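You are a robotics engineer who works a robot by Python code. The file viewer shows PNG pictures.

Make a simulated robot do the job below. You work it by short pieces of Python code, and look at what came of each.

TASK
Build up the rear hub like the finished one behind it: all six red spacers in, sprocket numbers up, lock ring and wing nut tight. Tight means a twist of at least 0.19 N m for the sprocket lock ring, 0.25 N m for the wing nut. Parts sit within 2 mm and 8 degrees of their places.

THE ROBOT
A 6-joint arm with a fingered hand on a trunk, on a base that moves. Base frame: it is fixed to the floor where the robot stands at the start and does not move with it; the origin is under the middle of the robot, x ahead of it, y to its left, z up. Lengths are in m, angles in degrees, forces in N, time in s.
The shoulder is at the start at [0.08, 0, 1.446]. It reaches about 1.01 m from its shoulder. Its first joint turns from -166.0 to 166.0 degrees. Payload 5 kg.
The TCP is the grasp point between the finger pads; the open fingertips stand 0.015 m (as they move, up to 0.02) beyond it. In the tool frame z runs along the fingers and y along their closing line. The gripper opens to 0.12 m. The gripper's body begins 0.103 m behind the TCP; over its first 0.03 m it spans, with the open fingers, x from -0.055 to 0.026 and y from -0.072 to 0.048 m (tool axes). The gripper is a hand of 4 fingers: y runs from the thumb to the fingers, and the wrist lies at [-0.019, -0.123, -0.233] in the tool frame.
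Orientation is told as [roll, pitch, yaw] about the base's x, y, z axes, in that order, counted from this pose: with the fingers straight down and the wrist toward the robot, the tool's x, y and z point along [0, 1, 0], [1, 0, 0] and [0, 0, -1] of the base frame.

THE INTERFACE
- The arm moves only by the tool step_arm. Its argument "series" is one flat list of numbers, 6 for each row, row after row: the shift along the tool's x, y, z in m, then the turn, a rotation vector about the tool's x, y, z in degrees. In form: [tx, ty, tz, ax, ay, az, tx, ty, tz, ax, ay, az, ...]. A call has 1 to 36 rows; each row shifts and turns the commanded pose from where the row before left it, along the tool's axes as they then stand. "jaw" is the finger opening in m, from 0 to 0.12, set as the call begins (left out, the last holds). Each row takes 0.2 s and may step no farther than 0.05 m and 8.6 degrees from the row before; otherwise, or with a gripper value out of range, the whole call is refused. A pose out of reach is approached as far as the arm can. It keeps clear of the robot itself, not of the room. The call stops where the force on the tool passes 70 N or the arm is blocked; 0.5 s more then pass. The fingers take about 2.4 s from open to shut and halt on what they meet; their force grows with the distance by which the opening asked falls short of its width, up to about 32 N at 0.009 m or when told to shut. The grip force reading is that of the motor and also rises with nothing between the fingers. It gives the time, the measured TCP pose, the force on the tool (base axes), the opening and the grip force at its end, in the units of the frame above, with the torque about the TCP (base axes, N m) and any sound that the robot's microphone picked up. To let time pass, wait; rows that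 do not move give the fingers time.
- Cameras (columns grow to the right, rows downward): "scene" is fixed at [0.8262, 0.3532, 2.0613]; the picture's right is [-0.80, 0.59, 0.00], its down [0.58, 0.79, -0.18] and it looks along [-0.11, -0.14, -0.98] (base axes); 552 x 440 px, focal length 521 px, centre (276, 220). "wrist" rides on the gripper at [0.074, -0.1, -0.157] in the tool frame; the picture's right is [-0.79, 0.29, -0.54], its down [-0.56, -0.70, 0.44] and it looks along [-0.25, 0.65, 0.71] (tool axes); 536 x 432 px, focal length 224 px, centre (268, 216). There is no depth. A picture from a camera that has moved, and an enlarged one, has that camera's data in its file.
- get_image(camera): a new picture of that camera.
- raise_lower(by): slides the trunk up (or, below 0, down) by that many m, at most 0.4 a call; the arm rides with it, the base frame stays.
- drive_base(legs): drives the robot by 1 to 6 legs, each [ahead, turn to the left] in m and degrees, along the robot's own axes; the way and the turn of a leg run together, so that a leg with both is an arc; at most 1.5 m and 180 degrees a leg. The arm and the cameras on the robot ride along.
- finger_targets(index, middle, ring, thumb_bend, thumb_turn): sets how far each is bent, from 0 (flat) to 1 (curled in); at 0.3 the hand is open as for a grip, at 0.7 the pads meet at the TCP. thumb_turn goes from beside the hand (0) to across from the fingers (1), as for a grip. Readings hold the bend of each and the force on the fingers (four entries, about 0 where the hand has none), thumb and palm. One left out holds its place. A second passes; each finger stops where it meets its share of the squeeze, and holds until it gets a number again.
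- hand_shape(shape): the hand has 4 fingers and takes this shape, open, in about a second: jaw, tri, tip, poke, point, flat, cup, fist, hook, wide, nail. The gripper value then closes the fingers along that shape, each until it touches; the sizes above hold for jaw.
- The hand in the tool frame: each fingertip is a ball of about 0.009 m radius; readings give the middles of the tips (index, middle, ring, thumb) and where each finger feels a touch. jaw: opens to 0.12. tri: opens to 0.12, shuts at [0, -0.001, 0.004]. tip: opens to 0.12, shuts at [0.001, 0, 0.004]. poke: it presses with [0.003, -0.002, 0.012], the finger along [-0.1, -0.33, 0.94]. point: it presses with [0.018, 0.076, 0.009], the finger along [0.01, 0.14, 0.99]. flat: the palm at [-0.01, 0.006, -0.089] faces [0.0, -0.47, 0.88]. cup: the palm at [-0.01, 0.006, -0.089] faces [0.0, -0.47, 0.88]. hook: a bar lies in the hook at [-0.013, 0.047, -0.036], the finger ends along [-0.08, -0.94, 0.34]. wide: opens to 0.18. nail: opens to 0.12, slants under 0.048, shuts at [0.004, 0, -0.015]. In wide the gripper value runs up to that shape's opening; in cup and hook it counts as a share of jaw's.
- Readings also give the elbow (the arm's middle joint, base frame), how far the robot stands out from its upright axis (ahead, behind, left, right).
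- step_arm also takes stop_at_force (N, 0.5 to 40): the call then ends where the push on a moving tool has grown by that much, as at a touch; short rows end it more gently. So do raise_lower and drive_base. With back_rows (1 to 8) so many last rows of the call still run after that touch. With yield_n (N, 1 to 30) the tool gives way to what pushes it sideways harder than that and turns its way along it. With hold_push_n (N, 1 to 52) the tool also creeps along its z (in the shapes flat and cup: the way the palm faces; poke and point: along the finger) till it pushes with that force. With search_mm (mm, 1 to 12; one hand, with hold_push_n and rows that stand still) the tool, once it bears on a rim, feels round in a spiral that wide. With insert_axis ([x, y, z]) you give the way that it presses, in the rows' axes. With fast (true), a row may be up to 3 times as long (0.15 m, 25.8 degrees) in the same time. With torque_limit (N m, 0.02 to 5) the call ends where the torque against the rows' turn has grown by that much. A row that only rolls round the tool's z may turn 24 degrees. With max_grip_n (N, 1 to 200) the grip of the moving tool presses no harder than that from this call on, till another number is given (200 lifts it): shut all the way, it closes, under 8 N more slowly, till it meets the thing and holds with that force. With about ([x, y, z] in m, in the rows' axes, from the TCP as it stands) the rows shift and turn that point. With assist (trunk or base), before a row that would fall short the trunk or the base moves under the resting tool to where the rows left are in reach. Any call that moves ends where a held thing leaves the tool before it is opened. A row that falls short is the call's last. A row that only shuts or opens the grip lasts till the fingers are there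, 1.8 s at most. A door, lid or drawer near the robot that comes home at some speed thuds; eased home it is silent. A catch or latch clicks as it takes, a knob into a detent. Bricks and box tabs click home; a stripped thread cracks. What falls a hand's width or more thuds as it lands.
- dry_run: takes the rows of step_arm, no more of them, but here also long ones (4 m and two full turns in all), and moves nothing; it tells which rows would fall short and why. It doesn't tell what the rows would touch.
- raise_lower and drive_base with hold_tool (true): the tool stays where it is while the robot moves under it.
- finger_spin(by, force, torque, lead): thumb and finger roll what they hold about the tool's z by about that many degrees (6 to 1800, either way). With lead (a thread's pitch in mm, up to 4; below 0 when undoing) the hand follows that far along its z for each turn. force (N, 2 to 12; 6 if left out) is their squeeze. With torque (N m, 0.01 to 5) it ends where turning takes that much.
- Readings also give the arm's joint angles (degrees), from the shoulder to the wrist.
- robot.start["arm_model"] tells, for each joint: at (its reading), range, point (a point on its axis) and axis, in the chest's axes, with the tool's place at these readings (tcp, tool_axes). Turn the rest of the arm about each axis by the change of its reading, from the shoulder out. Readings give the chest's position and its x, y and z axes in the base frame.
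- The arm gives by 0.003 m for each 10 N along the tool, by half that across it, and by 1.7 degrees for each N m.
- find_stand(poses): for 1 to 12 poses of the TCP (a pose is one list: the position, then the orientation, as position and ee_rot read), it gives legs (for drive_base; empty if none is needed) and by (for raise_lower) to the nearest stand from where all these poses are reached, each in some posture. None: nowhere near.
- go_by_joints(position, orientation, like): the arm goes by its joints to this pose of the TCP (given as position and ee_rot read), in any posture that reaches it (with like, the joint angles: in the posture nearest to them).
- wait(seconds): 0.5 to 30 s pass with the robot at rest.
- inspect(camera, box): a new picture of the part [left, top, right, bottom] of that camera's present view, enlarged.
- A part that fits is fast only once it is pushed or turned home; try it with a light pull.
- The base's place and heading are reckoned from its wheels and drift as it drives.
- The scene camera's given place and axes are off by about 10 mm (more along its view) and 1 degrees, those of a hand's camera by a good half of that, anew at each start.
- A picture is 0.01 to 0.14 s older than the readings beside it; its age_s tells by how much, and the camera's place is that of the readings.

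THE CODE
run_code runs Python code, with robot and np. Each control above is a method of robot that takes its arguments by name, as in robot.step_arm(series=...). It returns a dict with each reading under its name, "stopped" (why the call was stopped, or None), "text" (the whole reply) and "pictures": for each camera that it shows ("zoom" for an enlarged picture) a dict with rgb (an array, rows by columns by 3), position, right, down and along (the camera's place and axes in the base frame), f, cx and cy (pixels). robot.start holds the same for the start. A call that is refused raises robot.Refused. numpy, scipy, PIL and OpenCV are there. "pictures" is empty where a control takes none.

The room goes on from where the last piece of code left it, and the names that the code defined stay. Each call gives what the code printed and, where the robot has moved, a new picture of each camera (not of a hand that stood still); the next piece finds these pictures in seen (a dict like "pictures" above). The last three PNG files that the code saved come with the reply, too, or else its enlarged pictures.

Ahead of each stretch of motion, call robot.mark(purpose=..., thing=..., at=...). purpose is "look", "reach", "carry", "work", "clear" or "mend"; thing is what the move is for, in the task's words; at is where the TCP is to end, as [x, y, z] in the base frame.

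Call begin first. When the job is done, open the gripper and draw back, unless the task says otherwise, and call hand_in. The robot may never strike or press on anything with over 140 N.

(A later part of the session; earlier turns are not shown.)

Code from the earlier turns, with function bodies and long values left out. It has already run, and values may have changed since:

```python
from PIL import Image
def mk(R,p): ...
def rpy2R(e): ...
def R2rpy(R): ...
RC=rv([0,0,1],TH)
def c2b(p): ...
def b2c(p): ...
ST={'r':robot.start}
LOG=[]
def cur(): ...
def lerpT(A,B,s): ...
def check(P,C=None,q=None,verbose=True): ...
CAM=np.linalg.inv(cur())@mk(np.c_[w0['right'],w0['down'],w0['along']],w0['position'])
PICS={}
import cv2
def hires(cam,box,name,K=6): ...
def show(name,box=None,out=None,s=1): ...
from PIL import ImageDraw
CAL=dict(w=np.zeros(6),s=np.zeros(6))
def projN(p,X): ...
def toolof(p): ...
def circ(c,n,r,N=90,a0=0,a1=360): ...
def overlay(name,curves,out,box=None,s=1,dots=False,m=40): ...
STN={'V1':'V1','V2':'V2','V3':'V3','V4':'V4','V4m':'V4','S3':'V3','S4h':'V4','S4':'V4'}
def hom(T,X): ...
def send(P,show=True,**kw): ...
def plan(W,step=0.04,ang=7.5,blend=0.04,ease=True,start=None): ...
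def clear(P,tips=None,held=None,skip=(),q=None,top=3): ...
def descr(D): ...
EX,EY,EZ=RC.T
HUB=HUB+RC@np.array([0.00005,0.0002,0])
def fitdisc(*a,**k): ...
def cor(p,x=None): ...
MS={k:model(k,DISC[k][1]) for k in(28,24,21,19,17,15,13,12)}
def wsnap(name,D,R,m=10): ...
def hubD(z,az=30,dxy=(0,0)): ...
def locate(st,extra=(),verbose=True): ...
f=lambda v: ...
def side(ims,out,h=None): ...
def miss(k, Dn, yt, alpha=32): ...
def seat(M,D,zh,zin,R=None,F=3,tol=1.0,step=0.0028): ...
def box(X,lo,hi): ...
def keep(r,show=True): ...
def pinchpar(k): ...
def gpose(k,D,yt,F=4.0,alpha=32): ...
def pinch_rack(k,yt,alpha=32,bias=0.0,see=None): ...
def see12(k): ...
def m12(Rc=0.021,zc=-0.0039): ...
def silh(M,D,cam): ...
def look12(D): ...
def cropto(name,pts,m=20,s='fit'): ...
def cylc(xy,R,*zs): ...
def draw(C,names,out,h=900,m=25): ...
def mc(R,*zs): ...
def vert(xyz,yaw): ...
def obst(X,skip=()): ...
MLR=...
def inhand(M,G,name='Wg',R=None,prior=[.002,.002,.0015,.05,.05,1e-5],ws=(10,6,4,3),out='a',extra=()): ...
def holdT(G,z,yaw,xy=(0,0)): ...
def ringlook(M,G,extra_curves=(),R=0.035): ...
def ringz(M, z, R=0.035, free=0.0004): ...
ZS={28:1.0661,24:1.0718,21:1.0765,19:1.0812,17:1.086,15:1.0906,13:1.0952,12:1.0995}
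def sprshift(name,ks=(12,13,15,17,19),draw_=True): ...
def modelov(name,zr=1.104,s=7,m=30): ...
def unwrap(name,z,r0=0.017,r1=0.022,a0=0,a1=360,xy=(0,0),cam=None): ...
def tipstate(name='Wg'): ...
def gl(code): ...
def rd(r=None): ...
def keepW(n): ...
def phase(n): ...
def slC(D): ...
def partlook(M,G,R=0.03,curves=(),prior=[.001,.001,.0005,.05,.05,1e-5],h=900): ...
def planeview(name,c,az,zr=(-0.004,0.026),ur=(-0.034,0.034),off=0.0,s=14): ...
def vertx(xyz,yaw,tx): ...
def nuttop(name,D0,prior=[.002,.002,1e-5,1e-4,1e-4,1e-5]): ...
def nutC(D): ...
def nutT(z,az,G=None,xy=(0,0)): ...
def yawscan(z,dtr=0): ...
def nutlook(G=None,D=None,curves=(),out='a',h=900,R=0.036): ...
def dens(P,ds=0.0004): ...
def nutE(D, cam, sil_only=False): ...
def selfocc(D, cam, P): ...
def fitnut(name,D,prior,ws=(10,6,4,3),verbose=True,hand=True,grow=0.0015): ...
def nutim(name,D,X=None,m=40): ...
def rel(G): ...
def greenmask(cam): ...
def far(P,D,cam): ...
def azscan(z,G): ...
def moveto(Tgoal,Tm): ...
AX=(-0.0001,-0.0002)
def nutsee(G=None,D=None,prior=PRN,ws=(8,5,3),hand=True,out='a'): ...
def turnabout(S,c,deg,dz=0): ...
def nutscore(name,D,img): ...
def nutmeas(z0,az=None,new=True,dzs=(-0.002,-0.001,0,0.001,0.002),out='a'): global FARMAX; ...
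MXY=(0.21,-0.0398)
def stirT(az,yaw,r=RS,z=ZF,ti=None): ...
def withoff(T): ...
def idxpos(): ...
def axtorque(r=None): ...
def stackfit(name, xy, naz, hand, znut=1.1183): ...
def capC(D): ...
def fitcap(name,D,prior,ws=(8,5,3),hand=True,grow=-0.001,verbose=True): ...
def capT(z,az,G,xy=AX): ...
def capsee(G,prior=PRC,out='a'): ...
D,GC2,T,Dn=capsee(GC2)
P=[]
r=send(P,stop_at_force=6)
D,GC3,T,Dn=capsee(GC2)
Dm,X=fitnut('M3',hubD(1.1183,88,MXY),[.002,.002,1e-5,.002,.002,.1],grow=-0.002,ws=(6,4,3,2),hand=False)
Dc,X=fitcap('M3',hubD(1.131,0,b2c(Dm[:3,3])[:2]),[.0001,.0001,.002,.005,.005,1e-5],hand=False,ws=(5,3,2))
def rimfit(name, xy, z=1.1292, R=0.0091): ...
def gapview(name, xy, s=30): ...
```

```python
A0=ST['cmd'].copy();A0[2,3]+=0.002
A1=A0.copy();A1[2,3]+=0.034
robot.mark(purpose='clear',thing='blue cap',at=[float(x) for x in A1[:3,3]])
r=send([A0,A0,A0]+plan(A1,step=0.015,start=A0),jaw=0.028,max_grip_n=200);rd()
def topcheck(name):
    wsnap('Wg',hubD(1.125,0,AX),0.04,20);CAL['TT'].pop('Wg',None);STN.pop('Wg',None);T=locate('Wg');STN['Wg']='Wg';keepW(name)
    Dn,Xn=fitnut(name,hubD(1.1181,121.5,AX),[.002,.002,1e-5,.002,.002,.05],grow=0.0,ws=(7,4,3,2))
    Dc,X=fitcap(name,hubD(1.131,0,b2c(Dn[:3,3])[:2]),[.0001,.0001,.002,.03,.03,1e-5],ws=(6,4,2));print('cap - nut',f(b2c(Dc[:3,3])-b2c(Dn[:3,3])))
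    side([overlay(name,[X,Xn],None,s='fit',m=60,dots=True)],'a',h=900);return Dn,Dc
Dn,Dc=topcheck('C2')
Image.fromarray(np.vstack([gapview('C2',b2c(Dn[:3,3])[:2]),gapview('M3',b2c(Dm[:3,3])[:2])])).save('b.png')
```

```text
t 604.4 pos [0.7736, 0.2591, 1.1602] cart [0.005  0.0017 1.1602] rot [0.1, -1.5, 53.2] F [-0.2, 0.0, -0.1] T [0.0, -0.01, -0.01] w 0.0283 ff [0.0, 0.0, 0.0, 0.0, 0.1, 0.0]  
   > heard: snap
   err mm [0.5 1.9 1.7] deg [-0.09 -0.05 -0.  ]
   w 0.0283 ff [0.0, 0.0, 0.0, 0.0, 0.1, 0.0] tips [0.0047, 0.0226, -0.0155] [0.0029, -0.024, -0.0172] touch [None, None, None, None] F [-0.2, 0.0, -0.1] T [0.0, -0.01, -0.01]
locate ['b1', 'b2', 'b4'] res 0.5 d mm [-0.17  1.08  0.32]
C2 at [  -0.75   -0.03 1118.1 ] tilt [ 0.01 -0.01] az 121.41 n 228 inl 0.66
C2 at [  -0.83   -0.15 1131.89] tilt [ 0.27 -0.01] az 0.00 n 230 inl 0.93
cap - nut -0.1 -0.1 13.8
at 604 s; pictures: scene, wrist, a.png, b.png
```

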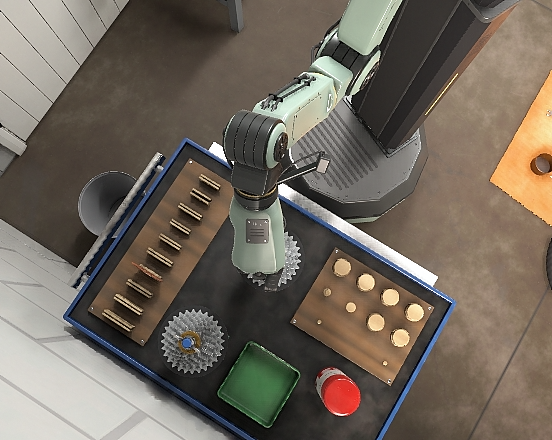

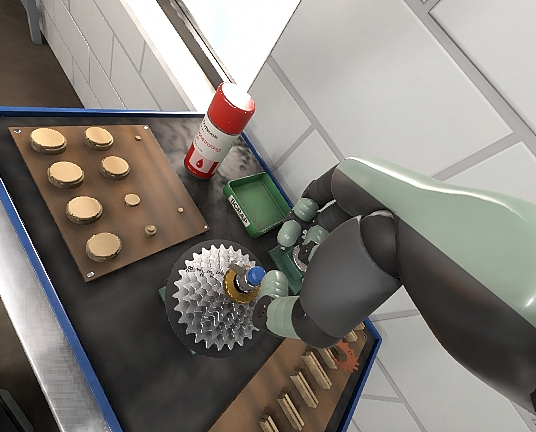

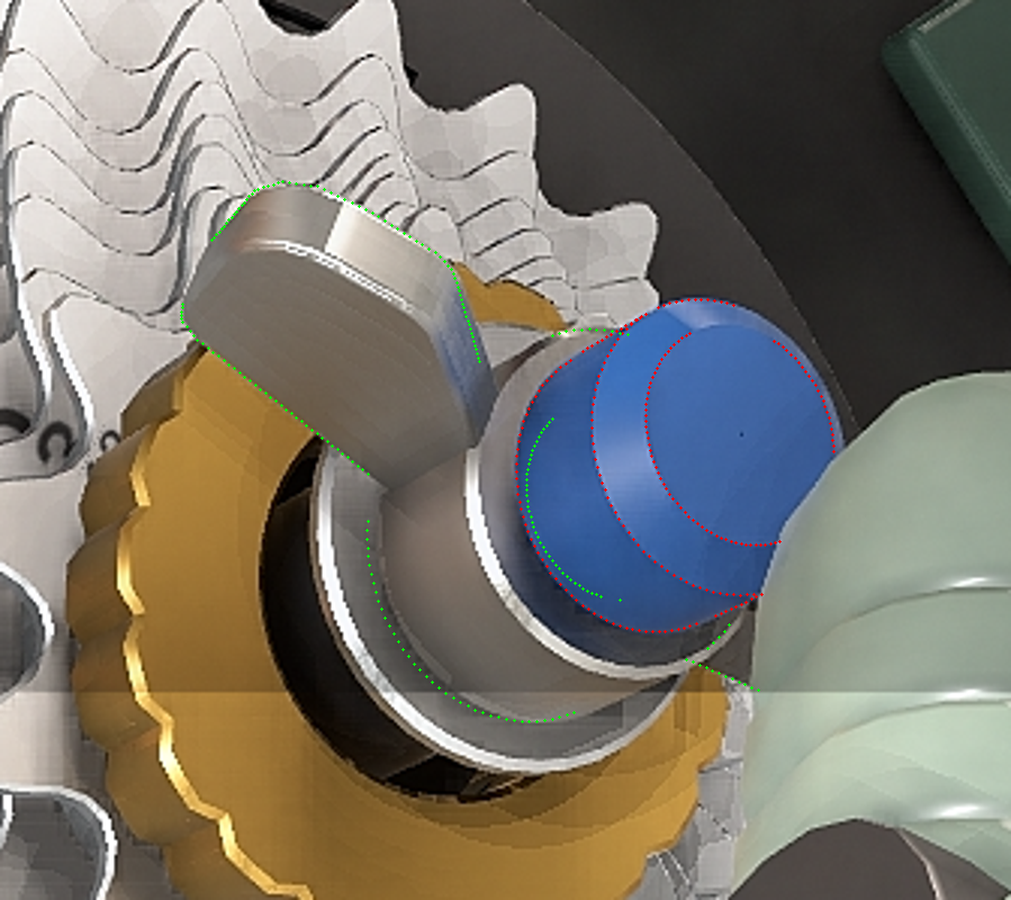

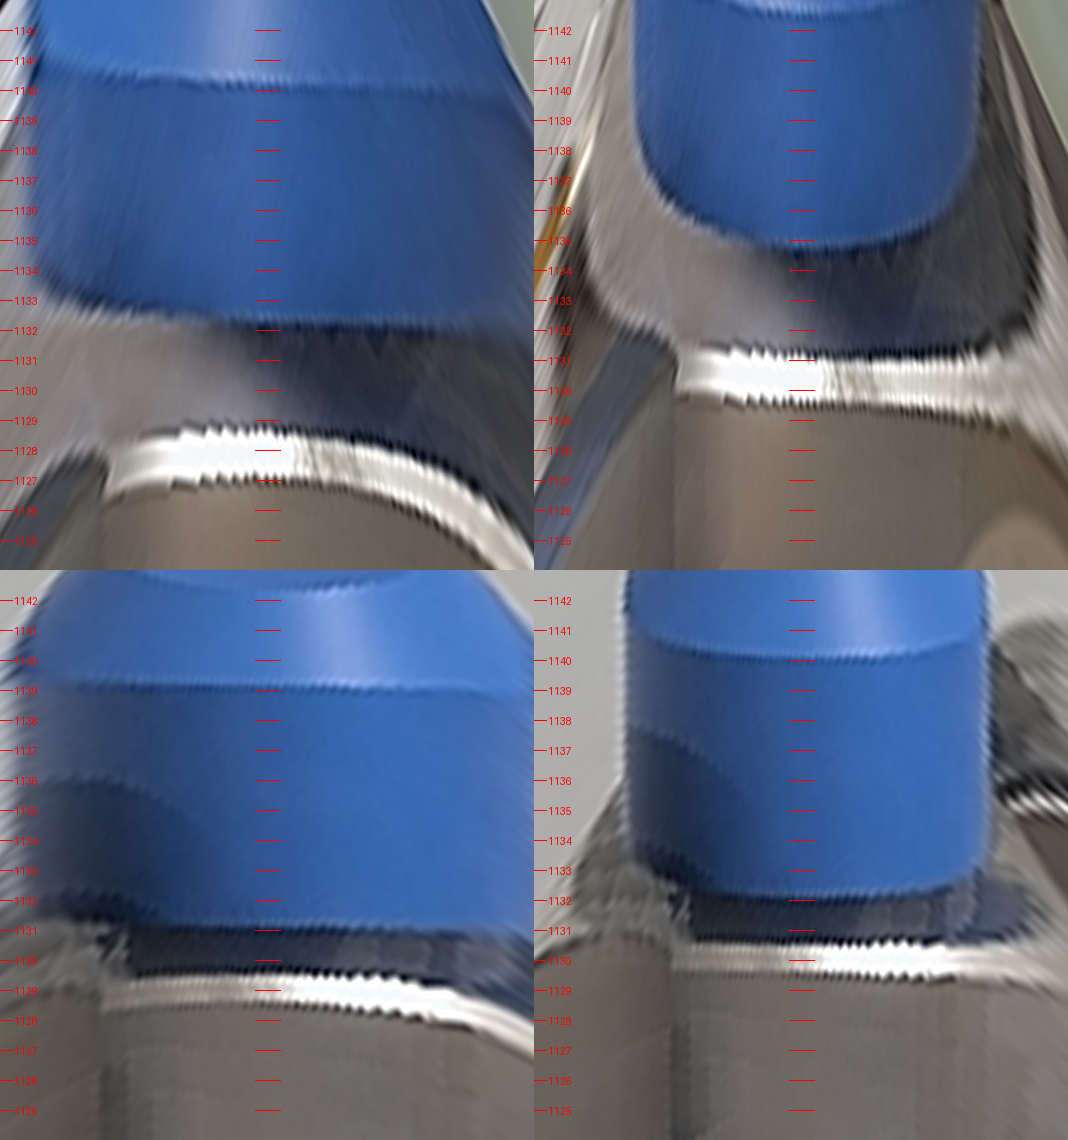

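```python
print(r['text'])
U=ST['cmd'].copy();U[:3,3]+=RC@np.array([-0.0007,-0.0012,-0.018])
robot.mark(purpose='work',thing='blue cap',at=[float(x) for x in U[:3,3]-0.006*EZ])
r=send([lerpT(ST['cmd'],U,s) for s in(0.15,0.45,0.8,1)],jaw=0.002,max_grip_n=5);rd()
P=[]
for dz in [0.002]*2+[0.0012]*8: U=U.copy();U[2,3]-=dz;P.append(U)
r=send(P,stop_at_force=10);rd();print(r['text'])
wsnap('Wg',hubD(1.13,0,AX),0.036,20);CAL['TT'].pop('Wg',None);STN.pop('Wg',None);T=locate('Wg');STN['Wg']='Wg';keepW('C3');show('C3',out='a',s=1.6)
```

```text
clock: 604.4
position: [0.7736, 0.2591, 1.1602]
ee_rot: [0.1, -1.5, 53.2]
ft_force: [-0.2, 0.0, -0.1]
ft_torque: [0.0, -0.01, -0.01]
width: 0.0283
gripper_force: 0.2
shape: nail
bend: [0.71, 0.93, 0.95, 0.48, 1.0]
finger forces: [0.0, 0.0, 0.0, 0.0, 0.1, 0.0]
fingertips: [[0.0047, 0.0226, -0.0155], [-0.0114, -0.0043, -0.0553], [-0.0332, -0.0084, -0.0663], [0.0029, -0.024, -0.0172]]
joint angles: [-19.4, 18.1, 0.0, 115.8, 20.8, -99.9, -24.1]
elbow: [0.4558, 0.0542, 1.1803]
joints allow a turn about the tool's z of: [90.0, -40.0]
trunk travel left (down, up): [-0.836, 0.004]
robot x, y, heading: [0.2238, 0.0005, -0.1]
stands out: [0.62, 0.296, 0.338, 0.338]
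chest position: [0.2216, -0.0012, 1.5558]
chest axes: [[1.0, -0.0029, -0.0001], [0.0029, 1.0, -0.0001], [0.0001, 0.0001, 1.0]]
heard: snap
t 605.7 pos [0.773, 0.2563, 1.1399] cart [ 0.0033 -0.0006  1.1399] rot [0.2, -1.4, 53.3] F [0.0, 0.5, -0.1] T [-0.02, 0.03, 0.02] w 0.0062 ff [0.0, 0.1, 0.1, 0.0, 0.0, 0.0]  
   err mm [-0.5  0.7 -0.6] deg [-0.05  0.09  0.1 ]
   w 0.0062 ff [0.0, 0.1, 0.1, 0.0, 0.0, 0.0] tips [0.0057, 0.0092, -0.0146] [0.0034, -0.0147, -0.0156] touch [None, None, None, None] F [0.0, 0.5, -0.1] T [-0.02, 0.03, 0.02]
t 608.3 pos [0.7733, 0.2559, 1.1333] cart [ 0.0035 -0.0011  1.1333] rot [0.1, -1.5, 53.4] F [1.1, 0.0, 2.7] T [0.0, 0.07, 0.0] w 0.0002 ff [0.1, 0.0, 0.0, 0.0, 0.0, 0.0] STOP stopped in row 10: the force on the tool changed by as much as was asked; the commanded pose now lies on the row's line, as far along as the tool got
   w 0.0002 ff [0.1, 0.0, 0.0, 0.0, 0.0, 0.0] tips [0.0061, 0.0053, -0.015] [0.0027, -0.0085, -0.0169] touch [None, None, None, None] F [1.1, 0.0, 2.7] T [0.0, 0.07, 0.0]
clock: 608.3
position: [0.7733, 0.2559, 1.1333]
ee_rot: [0.1, -1.5, 53.4]
ft_force: [1.1, 0.0, 2.7]
ft_torque: [0.0, 0.07, 0.0]
width: 0.0002
gripper_force: 5.1
shape: nail
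bend: [0.76, 1.0, 1.0, 0.52, 1.0]
finger forces: [0.1, 0.0, 0.0, 0.0, 0.0, 0.0]
fingertips: [[0.0061, 0.0053, -0.015], [-0.0113, -0.0019, -0.0667], [-0.0328, -0.0059, -0.076], [0.0027, -0.0085, -0.0169]]
joint angles: [-19.1, 16.1, 0.0, 113.8, 20.8, -96.2, -25.7]
elbow: [0.4412, 0.0459, 1.1781]
joints allow a turn about the tool's z of: [90.0, -50.0]
trunk travel left (down, up): [-0.836, 0.004]
robot x, y, heading: [0.2238, 0.0005, -0.1]
stands out: [0.62, 0.296, 0.338, 0.338]
chest position: [0.221, -0.0014, 1.5558]
chest axes: [[1.0, -0.0029, 0.0003], [0.0029, 1.0, 0.0001], [-0.0003, -0.0001, 1.0]]
stopped in row 10: the force on the tool changed by as much as was asked; the commanded pose now lies on the row's line, as far along as the tool got
locate ['b1', 'b2', 'b3', 'b4'] res 0.7 d mm [0.35 0.47 0.63]
at 608 s; pictures: scene, wrist, a.png
```

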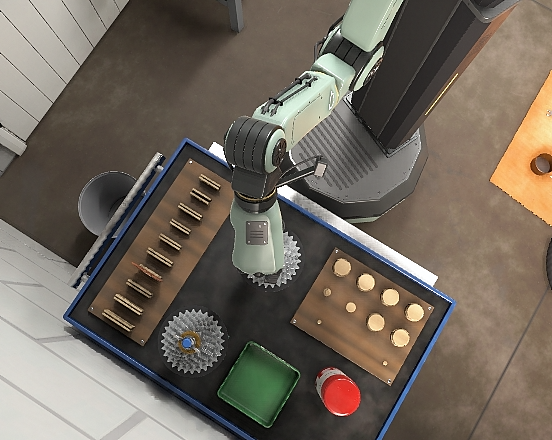

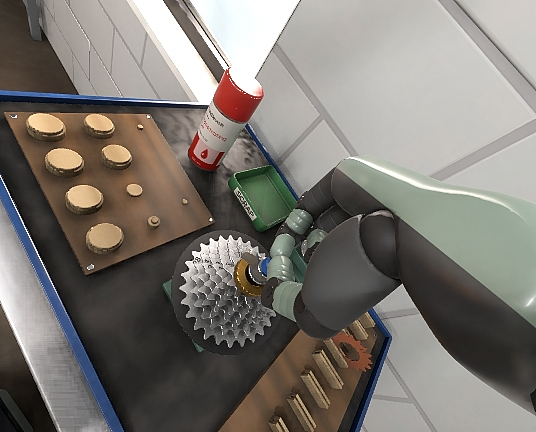

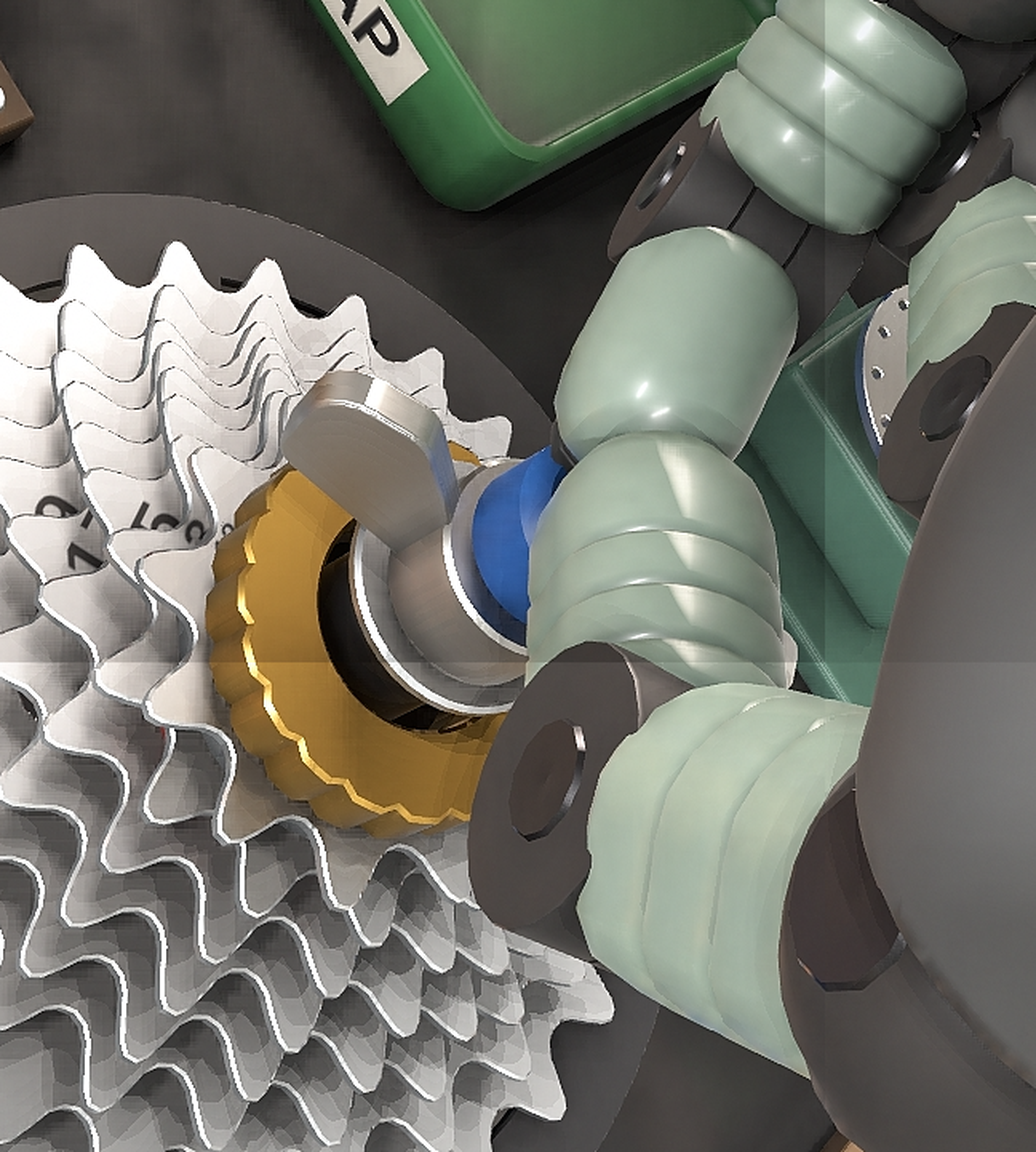

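```python
Dn3,Xn=fitnut('C3',hubD(1.1181,121.5,AX),[.002,.002,1e-5,.002,.002,.05],grow=0.0,ws=(7,4,3,2))
Image.fromarray(np.vstack([gapview('C3',b2c(Dn3[:3,3])[:2]),gapview('C1',np.array([-0.0003,0.0004]))])).save('a.png')
T=CAL['TT']['C3'];print(f(b2c(T[:3,3])),[f(b2c(x)) for x in hom(T,np.array(r['fingertips']))])
```

```text
C3 at [  -1.26    0.03 1118.1 ] tilt [-0.   -0.01] az 120.67 n 252 inl 0.71
2.9 -2.0 1134.1 ['4.1 5.7 1149.3', '5.6 -13.7 1200.7', '12.8 -34.4 1209.9', '-6.1 -4.2 1150.8']
at 608 s; pictures: a.png
```

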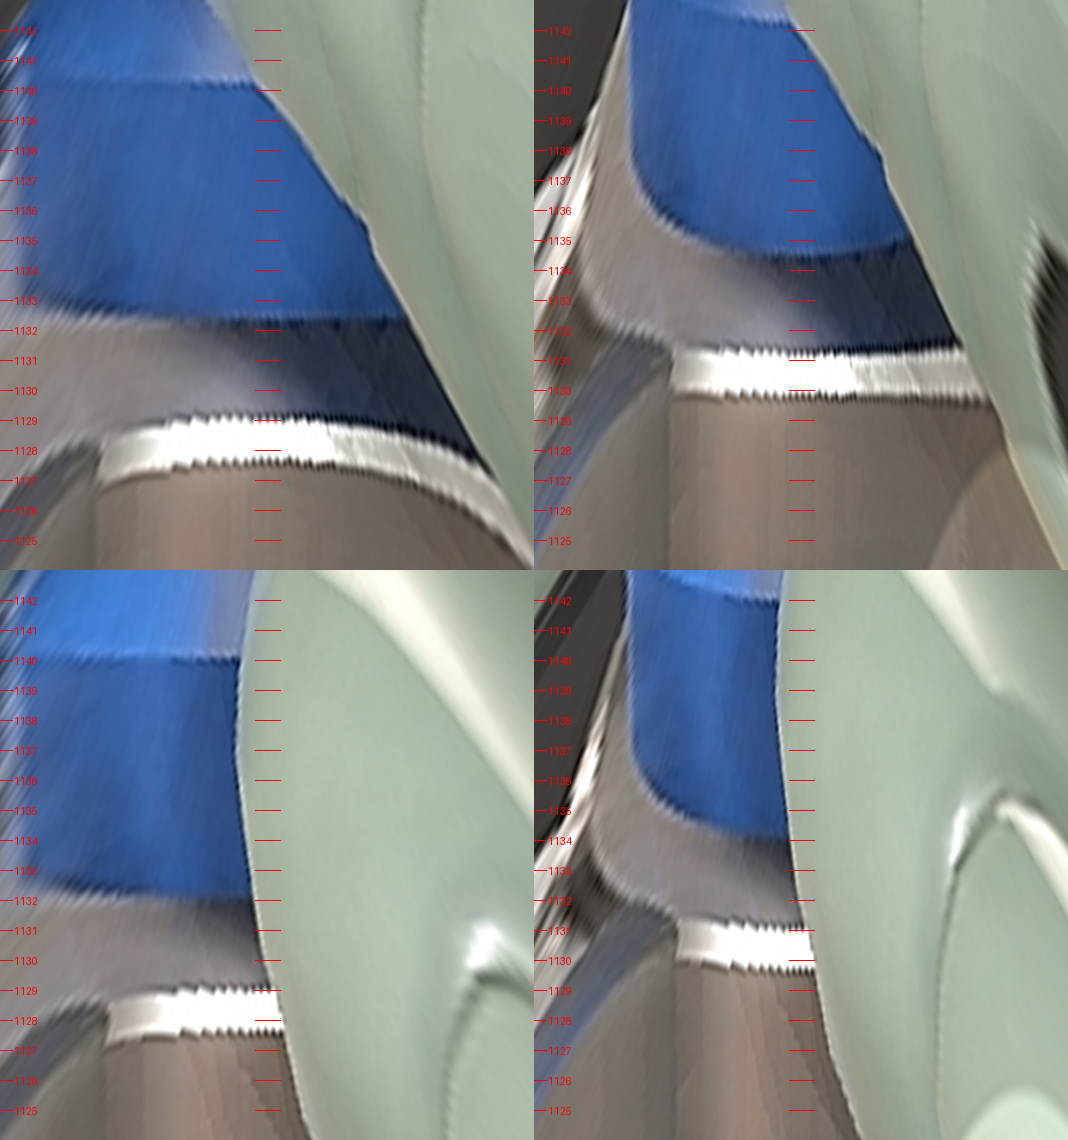

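```python
for L in LOG:
    h=[l for l in L.get('text','').split('\n') if l.lower().startswith(('heard','sound'))]
    if h: print(L['clock'],h,b2c(L['position']).round(3))
print(max((np.linalg.norm(L['ft_force']),L['clock']) for L in LOG if 'ft_force' in L))
print(R2rpy(toolof('V1')[:3,:3]),f(b2c(toolof('V1')[:3,3])),R2rpy(toolof('V2')[:3,:3]),f(b2c(toolof('V2')[:3,3])))
A0=ST['cmd'].copy();A1=A0.copy();A1[2,3]+=0.045
for end in ([-0.13,-0.07,1.17],[-0.15,-0.06,1.16],[-0.12,-0.09,1.17]):
  for rp in([0,-15,10],[0,-25,5],[0,-20,-5],[0,-30,10]):
    E=mk(rpy2R(rp),c2b(end));P=plan([A1,E],step=0.035,blend=0.03)
    m,e=check(P,verbose=False);C=E@CAM;cam=dict(position=C[:3,3],right=C[:3,0],down=C[:3,1],along=C[:3,2],f=224,cx=268,cy=216)
    d=b2c(C[:3,3]);print(end,rp,round(m),round(e,4),projN(cam,np.array([c2b([0,0,1.11]),c2b([*MXY,1.11])])).round(0).tolist(),'el',round(np.degrees(np.arctan2(d[2]-1.11,np.hypot(*d[:2])))),round(np.linalg.norm(d-[0,0,1.11]),2))
```

```text
604.4 ['heard: snap'] [0.005 0.002 1.16 ]
(np.float64(15.280706789936126), 493.0)
[ -0.246  -29.883   21.6229] -79.7 -98.4 1149.9 [ 24.8026 -26.4264 -19.2957] -19.4 -137.0 1165.9
[-0.13, -0.07, 1.17] [0, -15, 10] 0 0.0 [[195.0, 187.0], [233.0, 138.0]] el 37 0.31
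[-0.13, -0.07, 1.17] [0, -25, 5] 1 0.0 [[176.0, 199.0], [205.0, 153.0]] el 32 0.31
[-0.13, -0.07, 1.17] [0, -20, -5] 3 0.0 [[161.0, 192.0], [185.0, 127.0]] el 37 0.29
[-0.13, -0.07, 1.17] [0, -30, 10] 2 0.0 [[180.0, 208.0], [210.0, 171.0]] el 28 0.31
[-0.15, -0.06, 1.16] [0, -15, 10] -1 0.0 [[208.0, 177.0], [240.0, 133.0]] el 33 0.32
[-0.15, -0.06, 1.16] [0, -25, 5] 1 0.0 [[188.0, 189.0], [212.0, 149.0]] el 28 0.32
[-0.15, -0.06, 1.16] [0, -20, -5] 2 0.0 [[173.0, 178.0], [191.0, 121.0]] el 33 0.3
[-0.15, -0.06, 1.16] [0, -30, 10] 2 0.0 [[192.0, 199.0], [217.0, 167.0]] el 25 0.33
[-0.12, -0.09, 1.17] [0, -15, 10] 2 0.0 [[178.0, 184.0], [224.0, 134.0]] el 38 0.3
[-0.12, -0.09, 1.17] [0, -25, 5] 2 0.0 [[159.0, 197.0], [196.0, 150.0]] el 33 0.29
[-0.12, -0.09, 1.17] [0, -20, -5] 3 0.0 [[142.0, 192.0], [174.0, 124.0]] el 38 0.28
[-0.12, -0.09, 1.17] [0, -30, 10] 3 0.0 [[164.0, 204.0], [202.0, 168.0]] el 29 0.3
at 608 s; pictures: none, as the robot has not moved
```

```python
best=None
for end in ([-0.08,-0.10,1.20],[-0.07,-0.12,1.20],[-0.06,-0.11,1.21],[-0.08,-0.12,1.22]):
  for rp in([0,-25,15],[0,-30,15],[0,-30,20]):
    E=mk(rpy2R(rp),c2b(end));P=plan([A1,E],step=0.035,blend=0.03)
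    m,e=check(P,verbose=False);C=E@CAM;cam=dict(position=C[:3,3],right=C[:3,0],down=C[:3,1],along=C[:3,2],f=224,cx=268,cy=216)
    d=b2c(C[:3,3]);print(end,rp,round(m),round(e,4),projN(cam,np.array([c2b([0,0,1.11]),c2b([*MXY,1.11])])).round(0).tolist(),'el',round(np.degrees(np.arctan2(d[2]-1.11,np.hypot(*d[:2])))))
E=mk(rpy2R([0,-30,18]),c2b([-0.075,-0.11,1.20]))
robot.mark(purpose='clear',thing='blue cap',at=[float(x) for x in E[:3,3]])
U=A0.copy();U[2,3]+=0.012
P=plan([A1,E],step=0.035,blend=0.03,start=U);m,e=check([U]+P);assert m>3 and e<1e-3
tipsW=[[0,0.05,0.004],[-0.012,-0.004,-0.055],[-0.033,-0.008,-0.065],[0,-0.05,0.003]]
clear(P[1:],tips=tipsW,top=4)
r=send([lerpT(A0,U,0.4),U],show=False)
r=send(P,jaw=0.08,max_grip_n=200);rd()
p=dict(robot.get_image(camera='wrist')['pictures']['wrist']);p['cam']='wrist'
for nm,xy in(('F1',AX),('F2',MXY)):
    U_=projN(cor(p),np.vstack([circ(c2b([*xy,z]),EZ,R) for z,R in((1.06,0.07),(1.145,0.03))]));hires('wrist',[U_[:,0].min()-3,U_[:,1].min()-3,U_[:,0].max()+3,U_[:,1].max()+3],nm);STN[nm]='F1'
locate('F1')
side([Image.fromarray(PICS[n]['rgb']) for n in('F1','F2')],'a',h=850)
hires('scene',[232,220,310,296],'SF1');hires('scene',[152,304,230,380],'SF2')
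side([Image.fromarray(PICS[n]['rgb']) for n in('SF1','SF2')],'b',h=850)
```

```text
[-0.08, -0.1, 1.2] [0, -25, 15] 3 0.0 [[149.0, 228.0], [207.0, 179.0]] el 40
[-0.08, -0.1, 1.2] [0, -30, 15] 4 0.0 [[143.0, 235.0], [200.0, 189.0]] el 37
[-0.08, -0.1, 1.2] [0, -30, 20] 4 0.0 [[152.0, 234.0], [211.0, 195.0]] el 36
[-0.07, -0.12, 1.2] [0, -25, 15] 5 0.0 [[127.0, 225.0], [197.0, 175.0]] el 41
[-0.07, -0.12, 1.2] [0, -30, 15] 6 0.0 [[121.0, 231.0], [190.0, 186.0]] el 38
[-0.07, -0.12, 1.2] [0, -30, 20] 6 0.0 [[131.0, 229.0], [202.0, 191.0]] el 37
[-0.06, -0.11, 1.21] [0, -25, 15] 5 0.0 [[129.0, 241.0], [198.0, 184.0]] el 44
[-0.06, -0.11, 1.21] [0, -30, 15] 5 0.0 [[123.0, 248.0], [191.0, 194.0]] el 41
[-0.06, -0.11, 1.21] [0, -30, 20] 6 0.0 [[132.0, 245.0], [202.0, 200.0]] el 40
[-0.08, -0.12, 1.22] [0, -25, 15] 2 0.0 [[125.0, 232.0], [193.0, 181.0]] el 43
[-0.08, -0.12, 1.22] [0, -30, 15] 2 0.0 [[118.0, 240.0], [186.0, 192.0]] el 40
[-0.08, -0.12, 1.22] [0, -30, 20] 3 0.0 [[128.0, 238.0], [198.0, 197.0]] el 39
rows 10 margin 5 err 0.0 maxdq 7.3 end q [-10. -12. 142.   9. -64.  -7.]
clear: [(('hand', 'axle'), 45.0, 0), (('hand', 'st10'), 61.8, 0), (('hand', 'st9'), 68.0, 0), (('hand', 'st8'), 71.3, 0)]
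t 611.4 pos [0.7439, 0.1252, 1.2017] cart [-0.0744 -0.1101  1.2017] rot [-0.3, -29.7, 18.2] F [0.3, -0.7, -1.0] T [0.0, -0.05, -0.02] w 0.0794 ff [0.0, 0.0, 0.1, 0.0, 0.0, 0.0]  
   err mm [ 0.6 -0.1  1.7] deg [-0.23  0.32  0.05]
   w 0.0794 ff [0.0, 0.0, 0.1, 0.0, 0.0, 0.0] tips [-0.0003, 0.0498, 0.0046] [-0.0002, -0.0492, 0.0015] touch [None, None, None, None] F [0.3, -0.7, -1.0] T [0.0, -0.05, -0.02]
locate ['rnl', 'b4', 'hL', 'hR'] res 0.3 d mm [0.11 0.24 0.12]
at 611 s; pictures: scene, wrist, a.png, b.png
```

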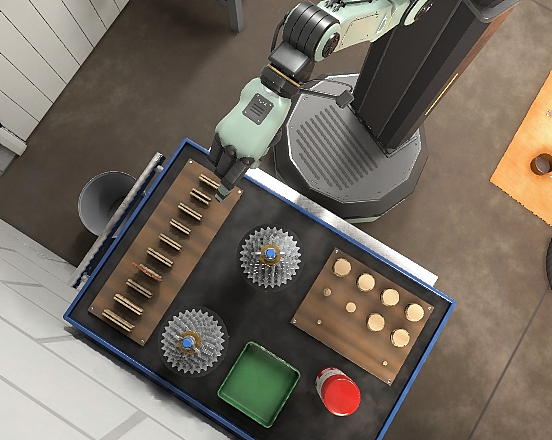

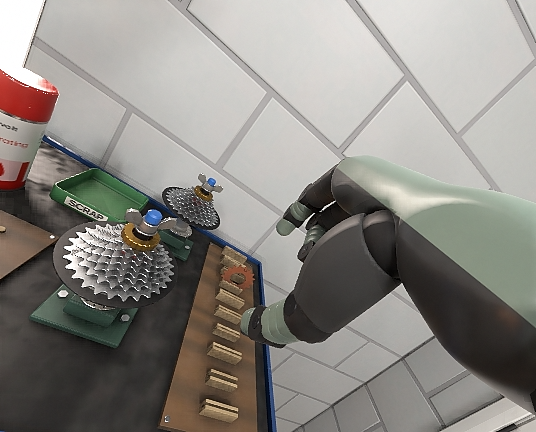

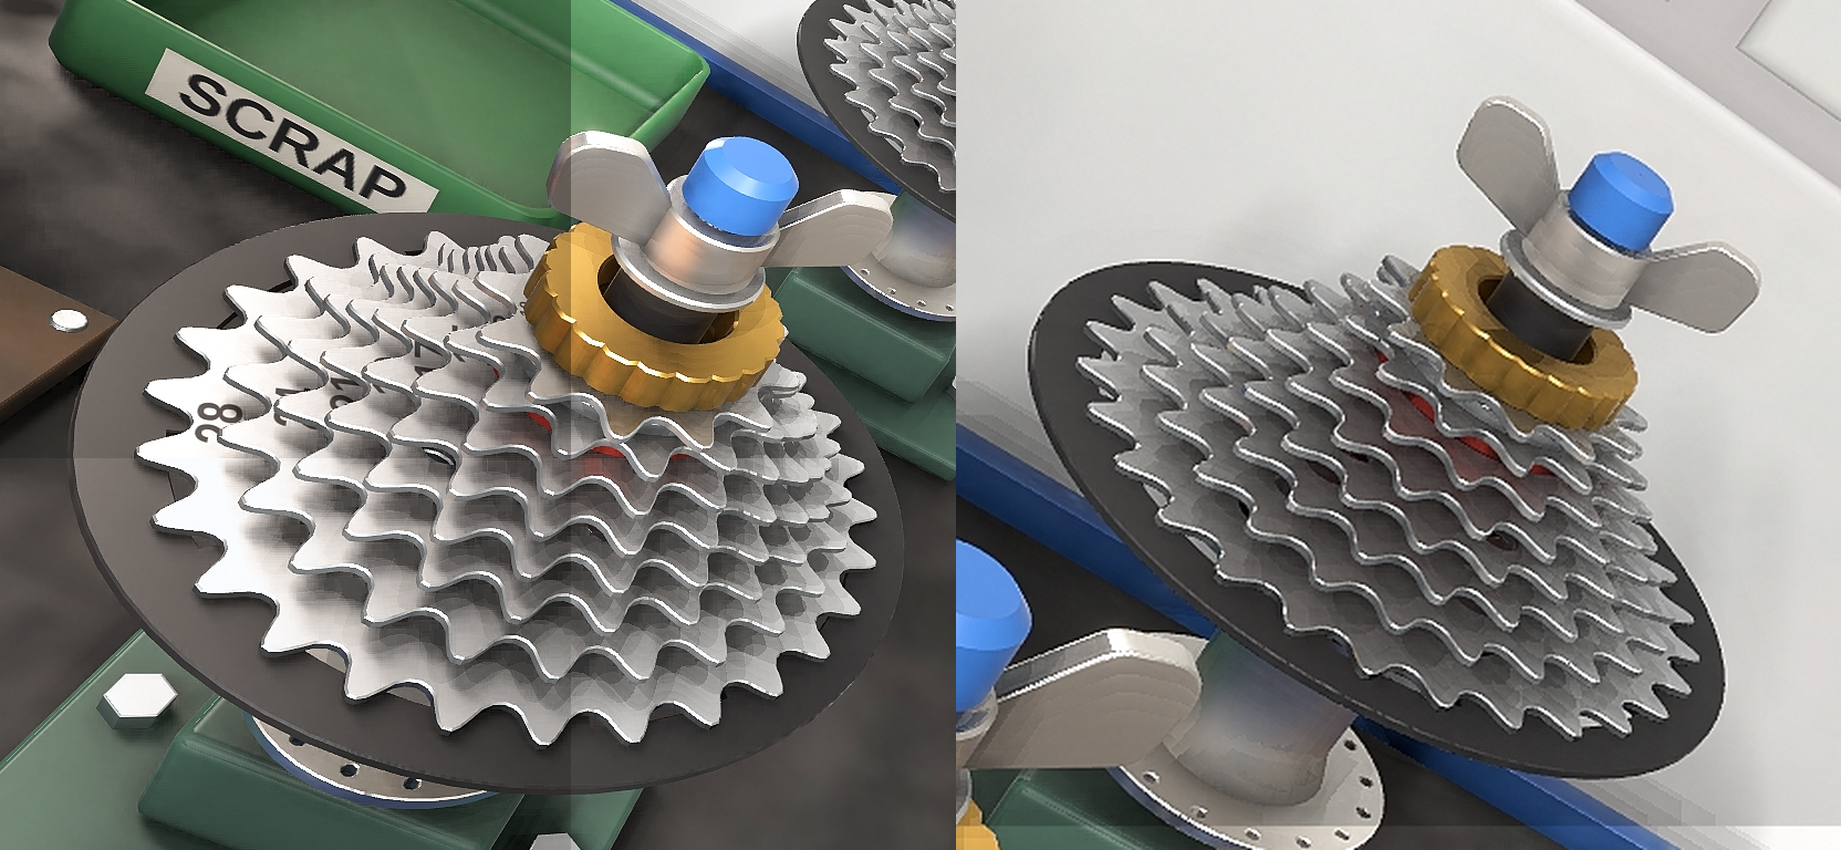

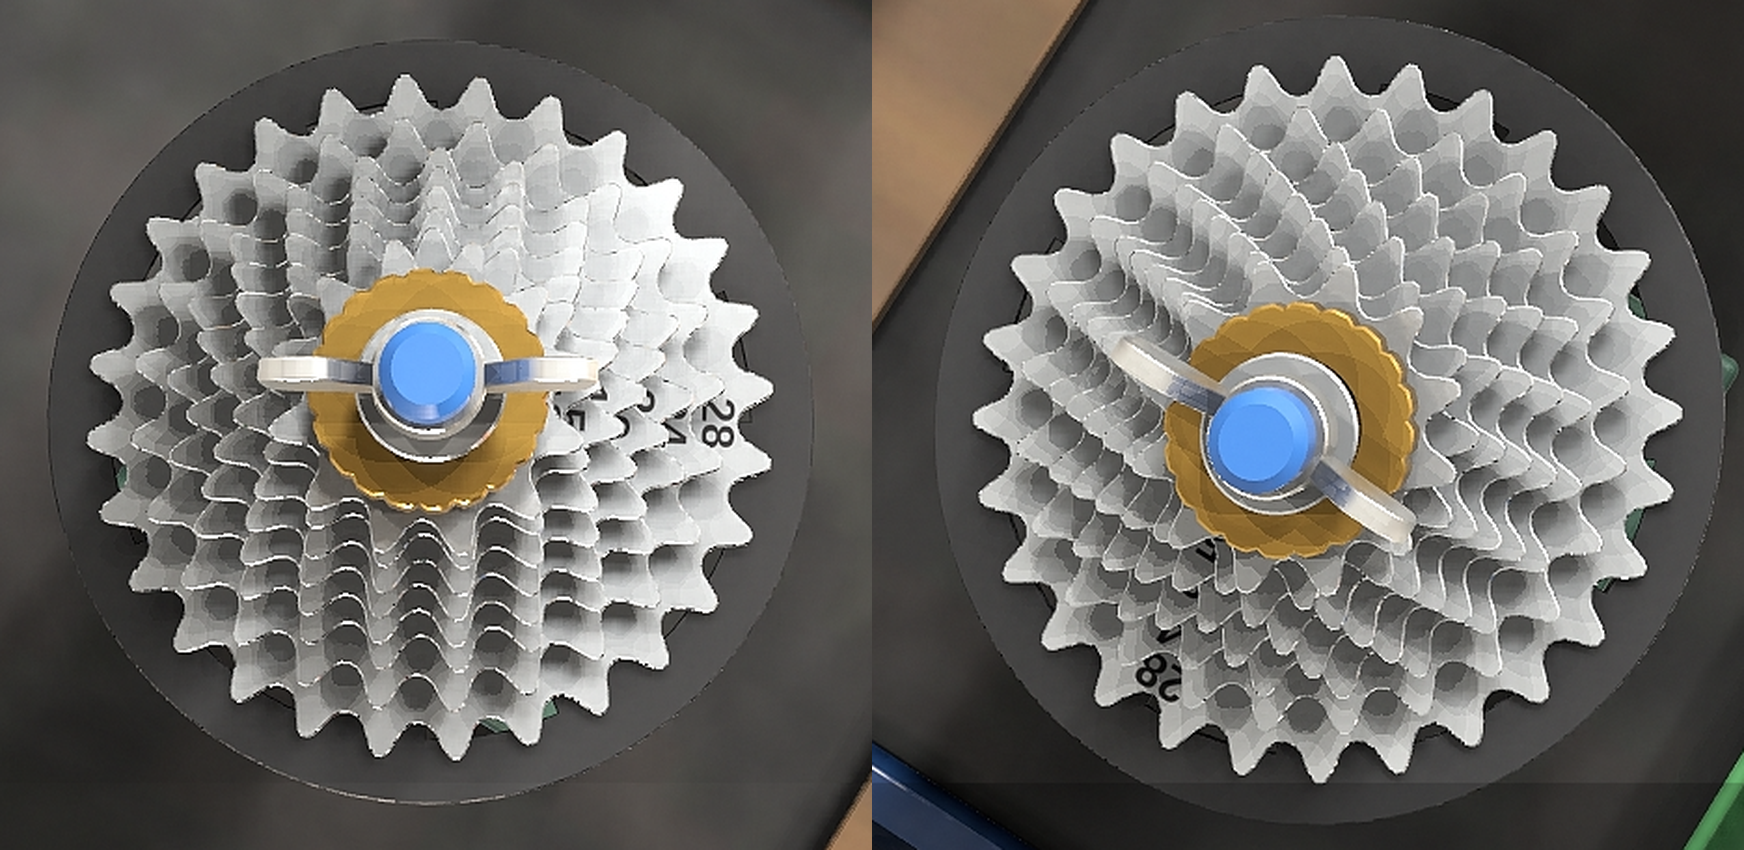

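```python
for nm,xy,az in(('F1',AX,121.5),('F2',MXY,88)):
    Dn,Xn=fitnut(nm,hubD(1.1182,az,xy),[.0003,.0003,.002,.002,.002,.05],hand=False,ws=(6,4,3,2),verbose=False);c=b2c(Dn[:3,3])[:2]
    Dc,X=fitcap(nm,hubD(1.131,0,c),[.0001,.0001,.002,.03,.03,1e-5],hand=False,ws=(5,3,2),verbose=False)
    Dr=fitdisc(MLR,hubD(1.1053,30,c),[nm],hand=False,ws=(5,3,2),wsig=1e-5,prior=[1e-4,1e-4,.002,1e-2,1e-2,1e-5],verbose=False)
    print(nm,'ring',descr(Dr),'\n   nut',descr(Dn),'\n   cap',descr(Dc))
ims=[]
for nm,xy,az in(('F1',AX,30),('F2',MXY,-90)):
    cam=cor(nm);C=[]
    for k,z in ZS.items():
        M=MS[k];Pp=M['P'][~M.get('hole0',M['hole'])];E=hubD(z,az,xy);cc=hom(np.linalg.inv(E),cam['position']);ok=(Pp@cc[:2])/np.linalg.norm(Pp,axis=1)/np.linalg.norm(cc[:2])>0.6
        C.append(hom(E,np.c_[Pp[ok],np.full(ok.sum(),0.0008)]))
    ims.append(overlay(nm,C,None,s='fit',m=25,dots=True))
side(ims,'a',h=700)
a=robot.start['pictures']['scene']['rgb'];b=robot.get_image(camera='scene')['pictures']['scene']['rgb']
Image.fromarray(np.hstack([a[120:,40:470],b[120:,40:470]])).resize((1720,640),Image.LANCZOS).save('b.png')
```

```text
F1 ring at [  -0.26   -0.32 1105.6 ] tilt [0.52 0.05] az 30.00 
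   nut at [  -0.25   -0.42 1118.35] tilt [0.   0.04] az 121.27 
   cap at [  -0.23   -0.36 1131.42] tilt [-0.36 -0.1 ] az 360.00
F2 ring at [ 210.    -40.28 1105.27] tilt [ 0.18 -0.14] az 30.00 
   nut at [ 210.02  -39.91 1118.15] tilt [-0.02 -0.01] az 87.24 
   cap at [ 210.03  -40.14 1131.03] tilt [-0.16 -0.2 ] az 360.00
at 611 s; pictures: a.png, b.png
```

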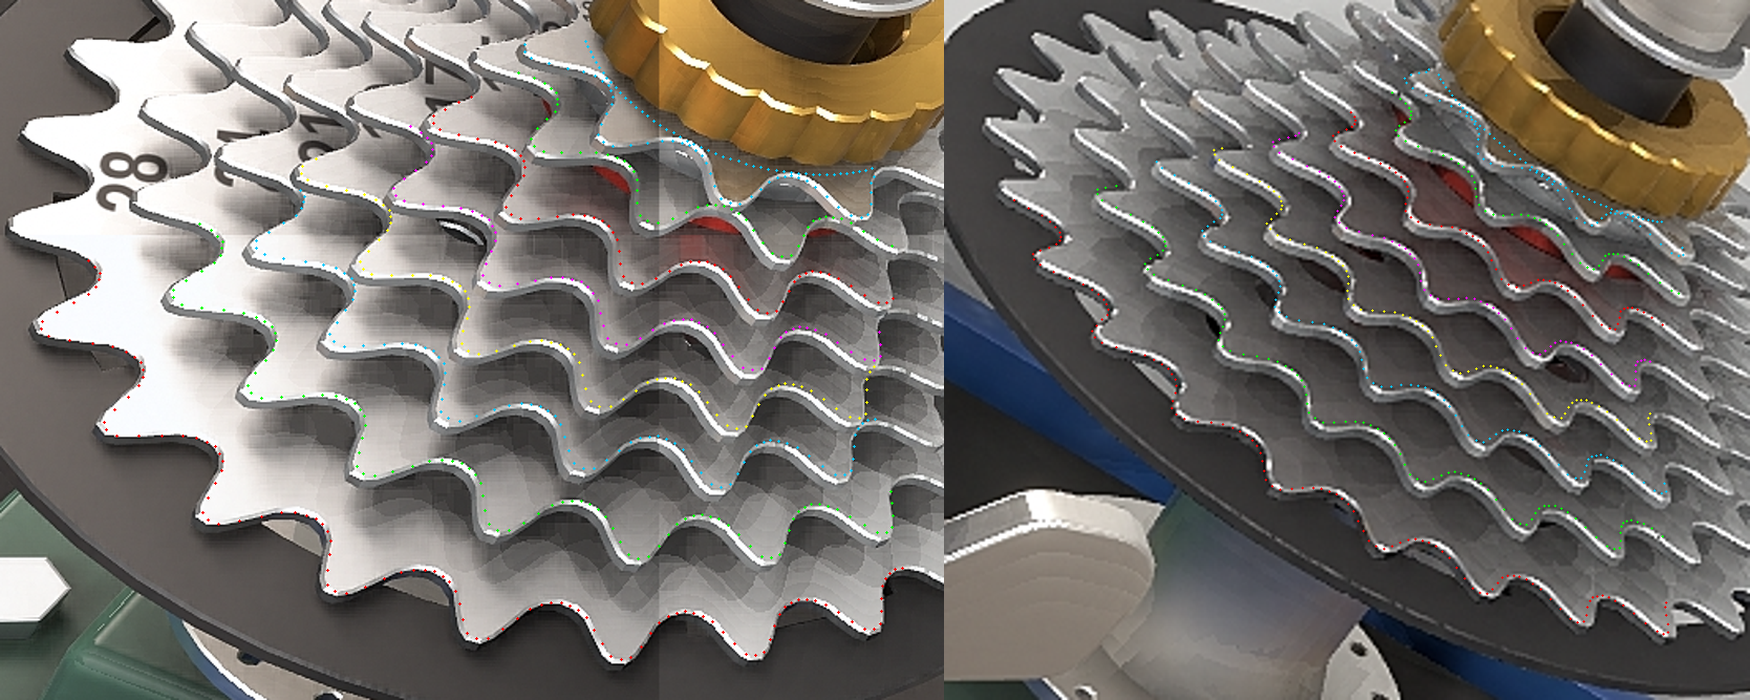

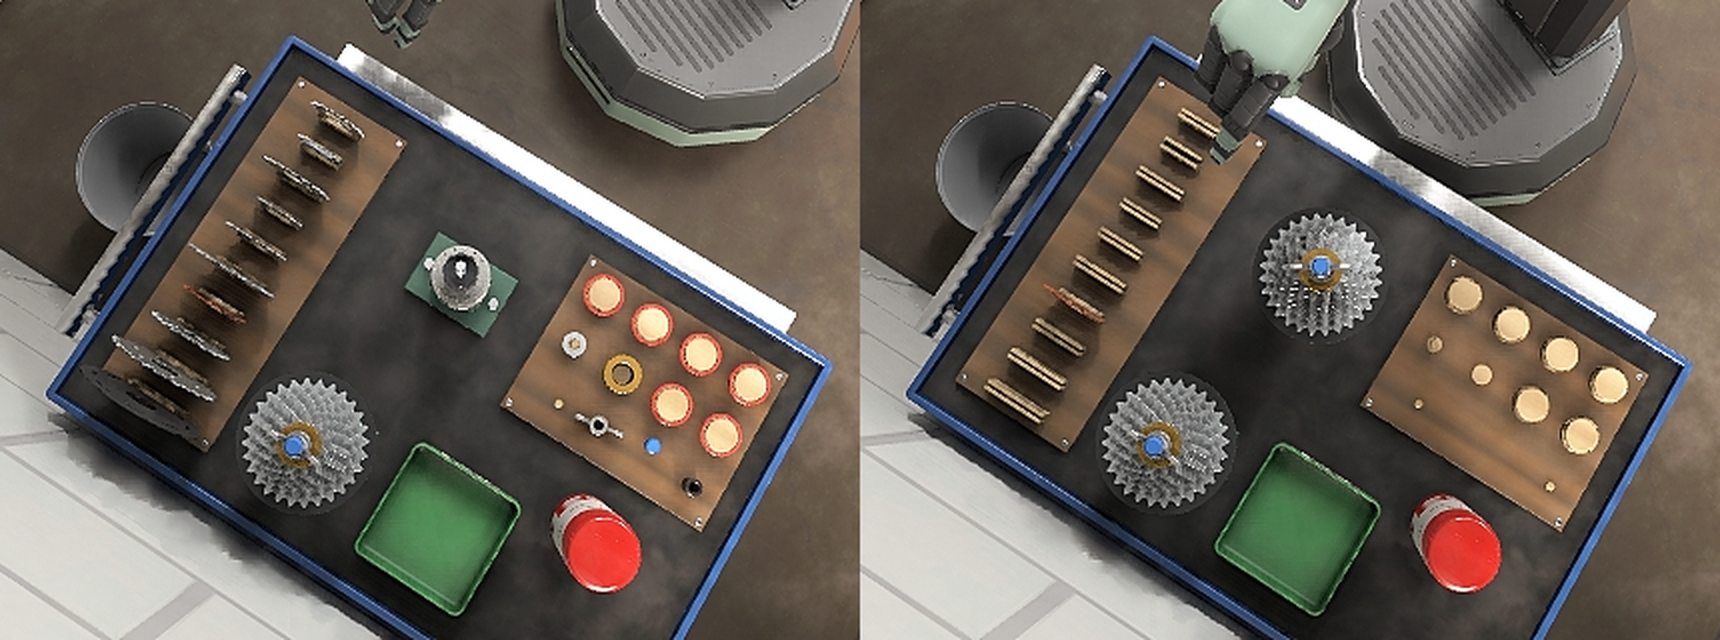

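Request:
hand_in()

```text
Handed in.
```

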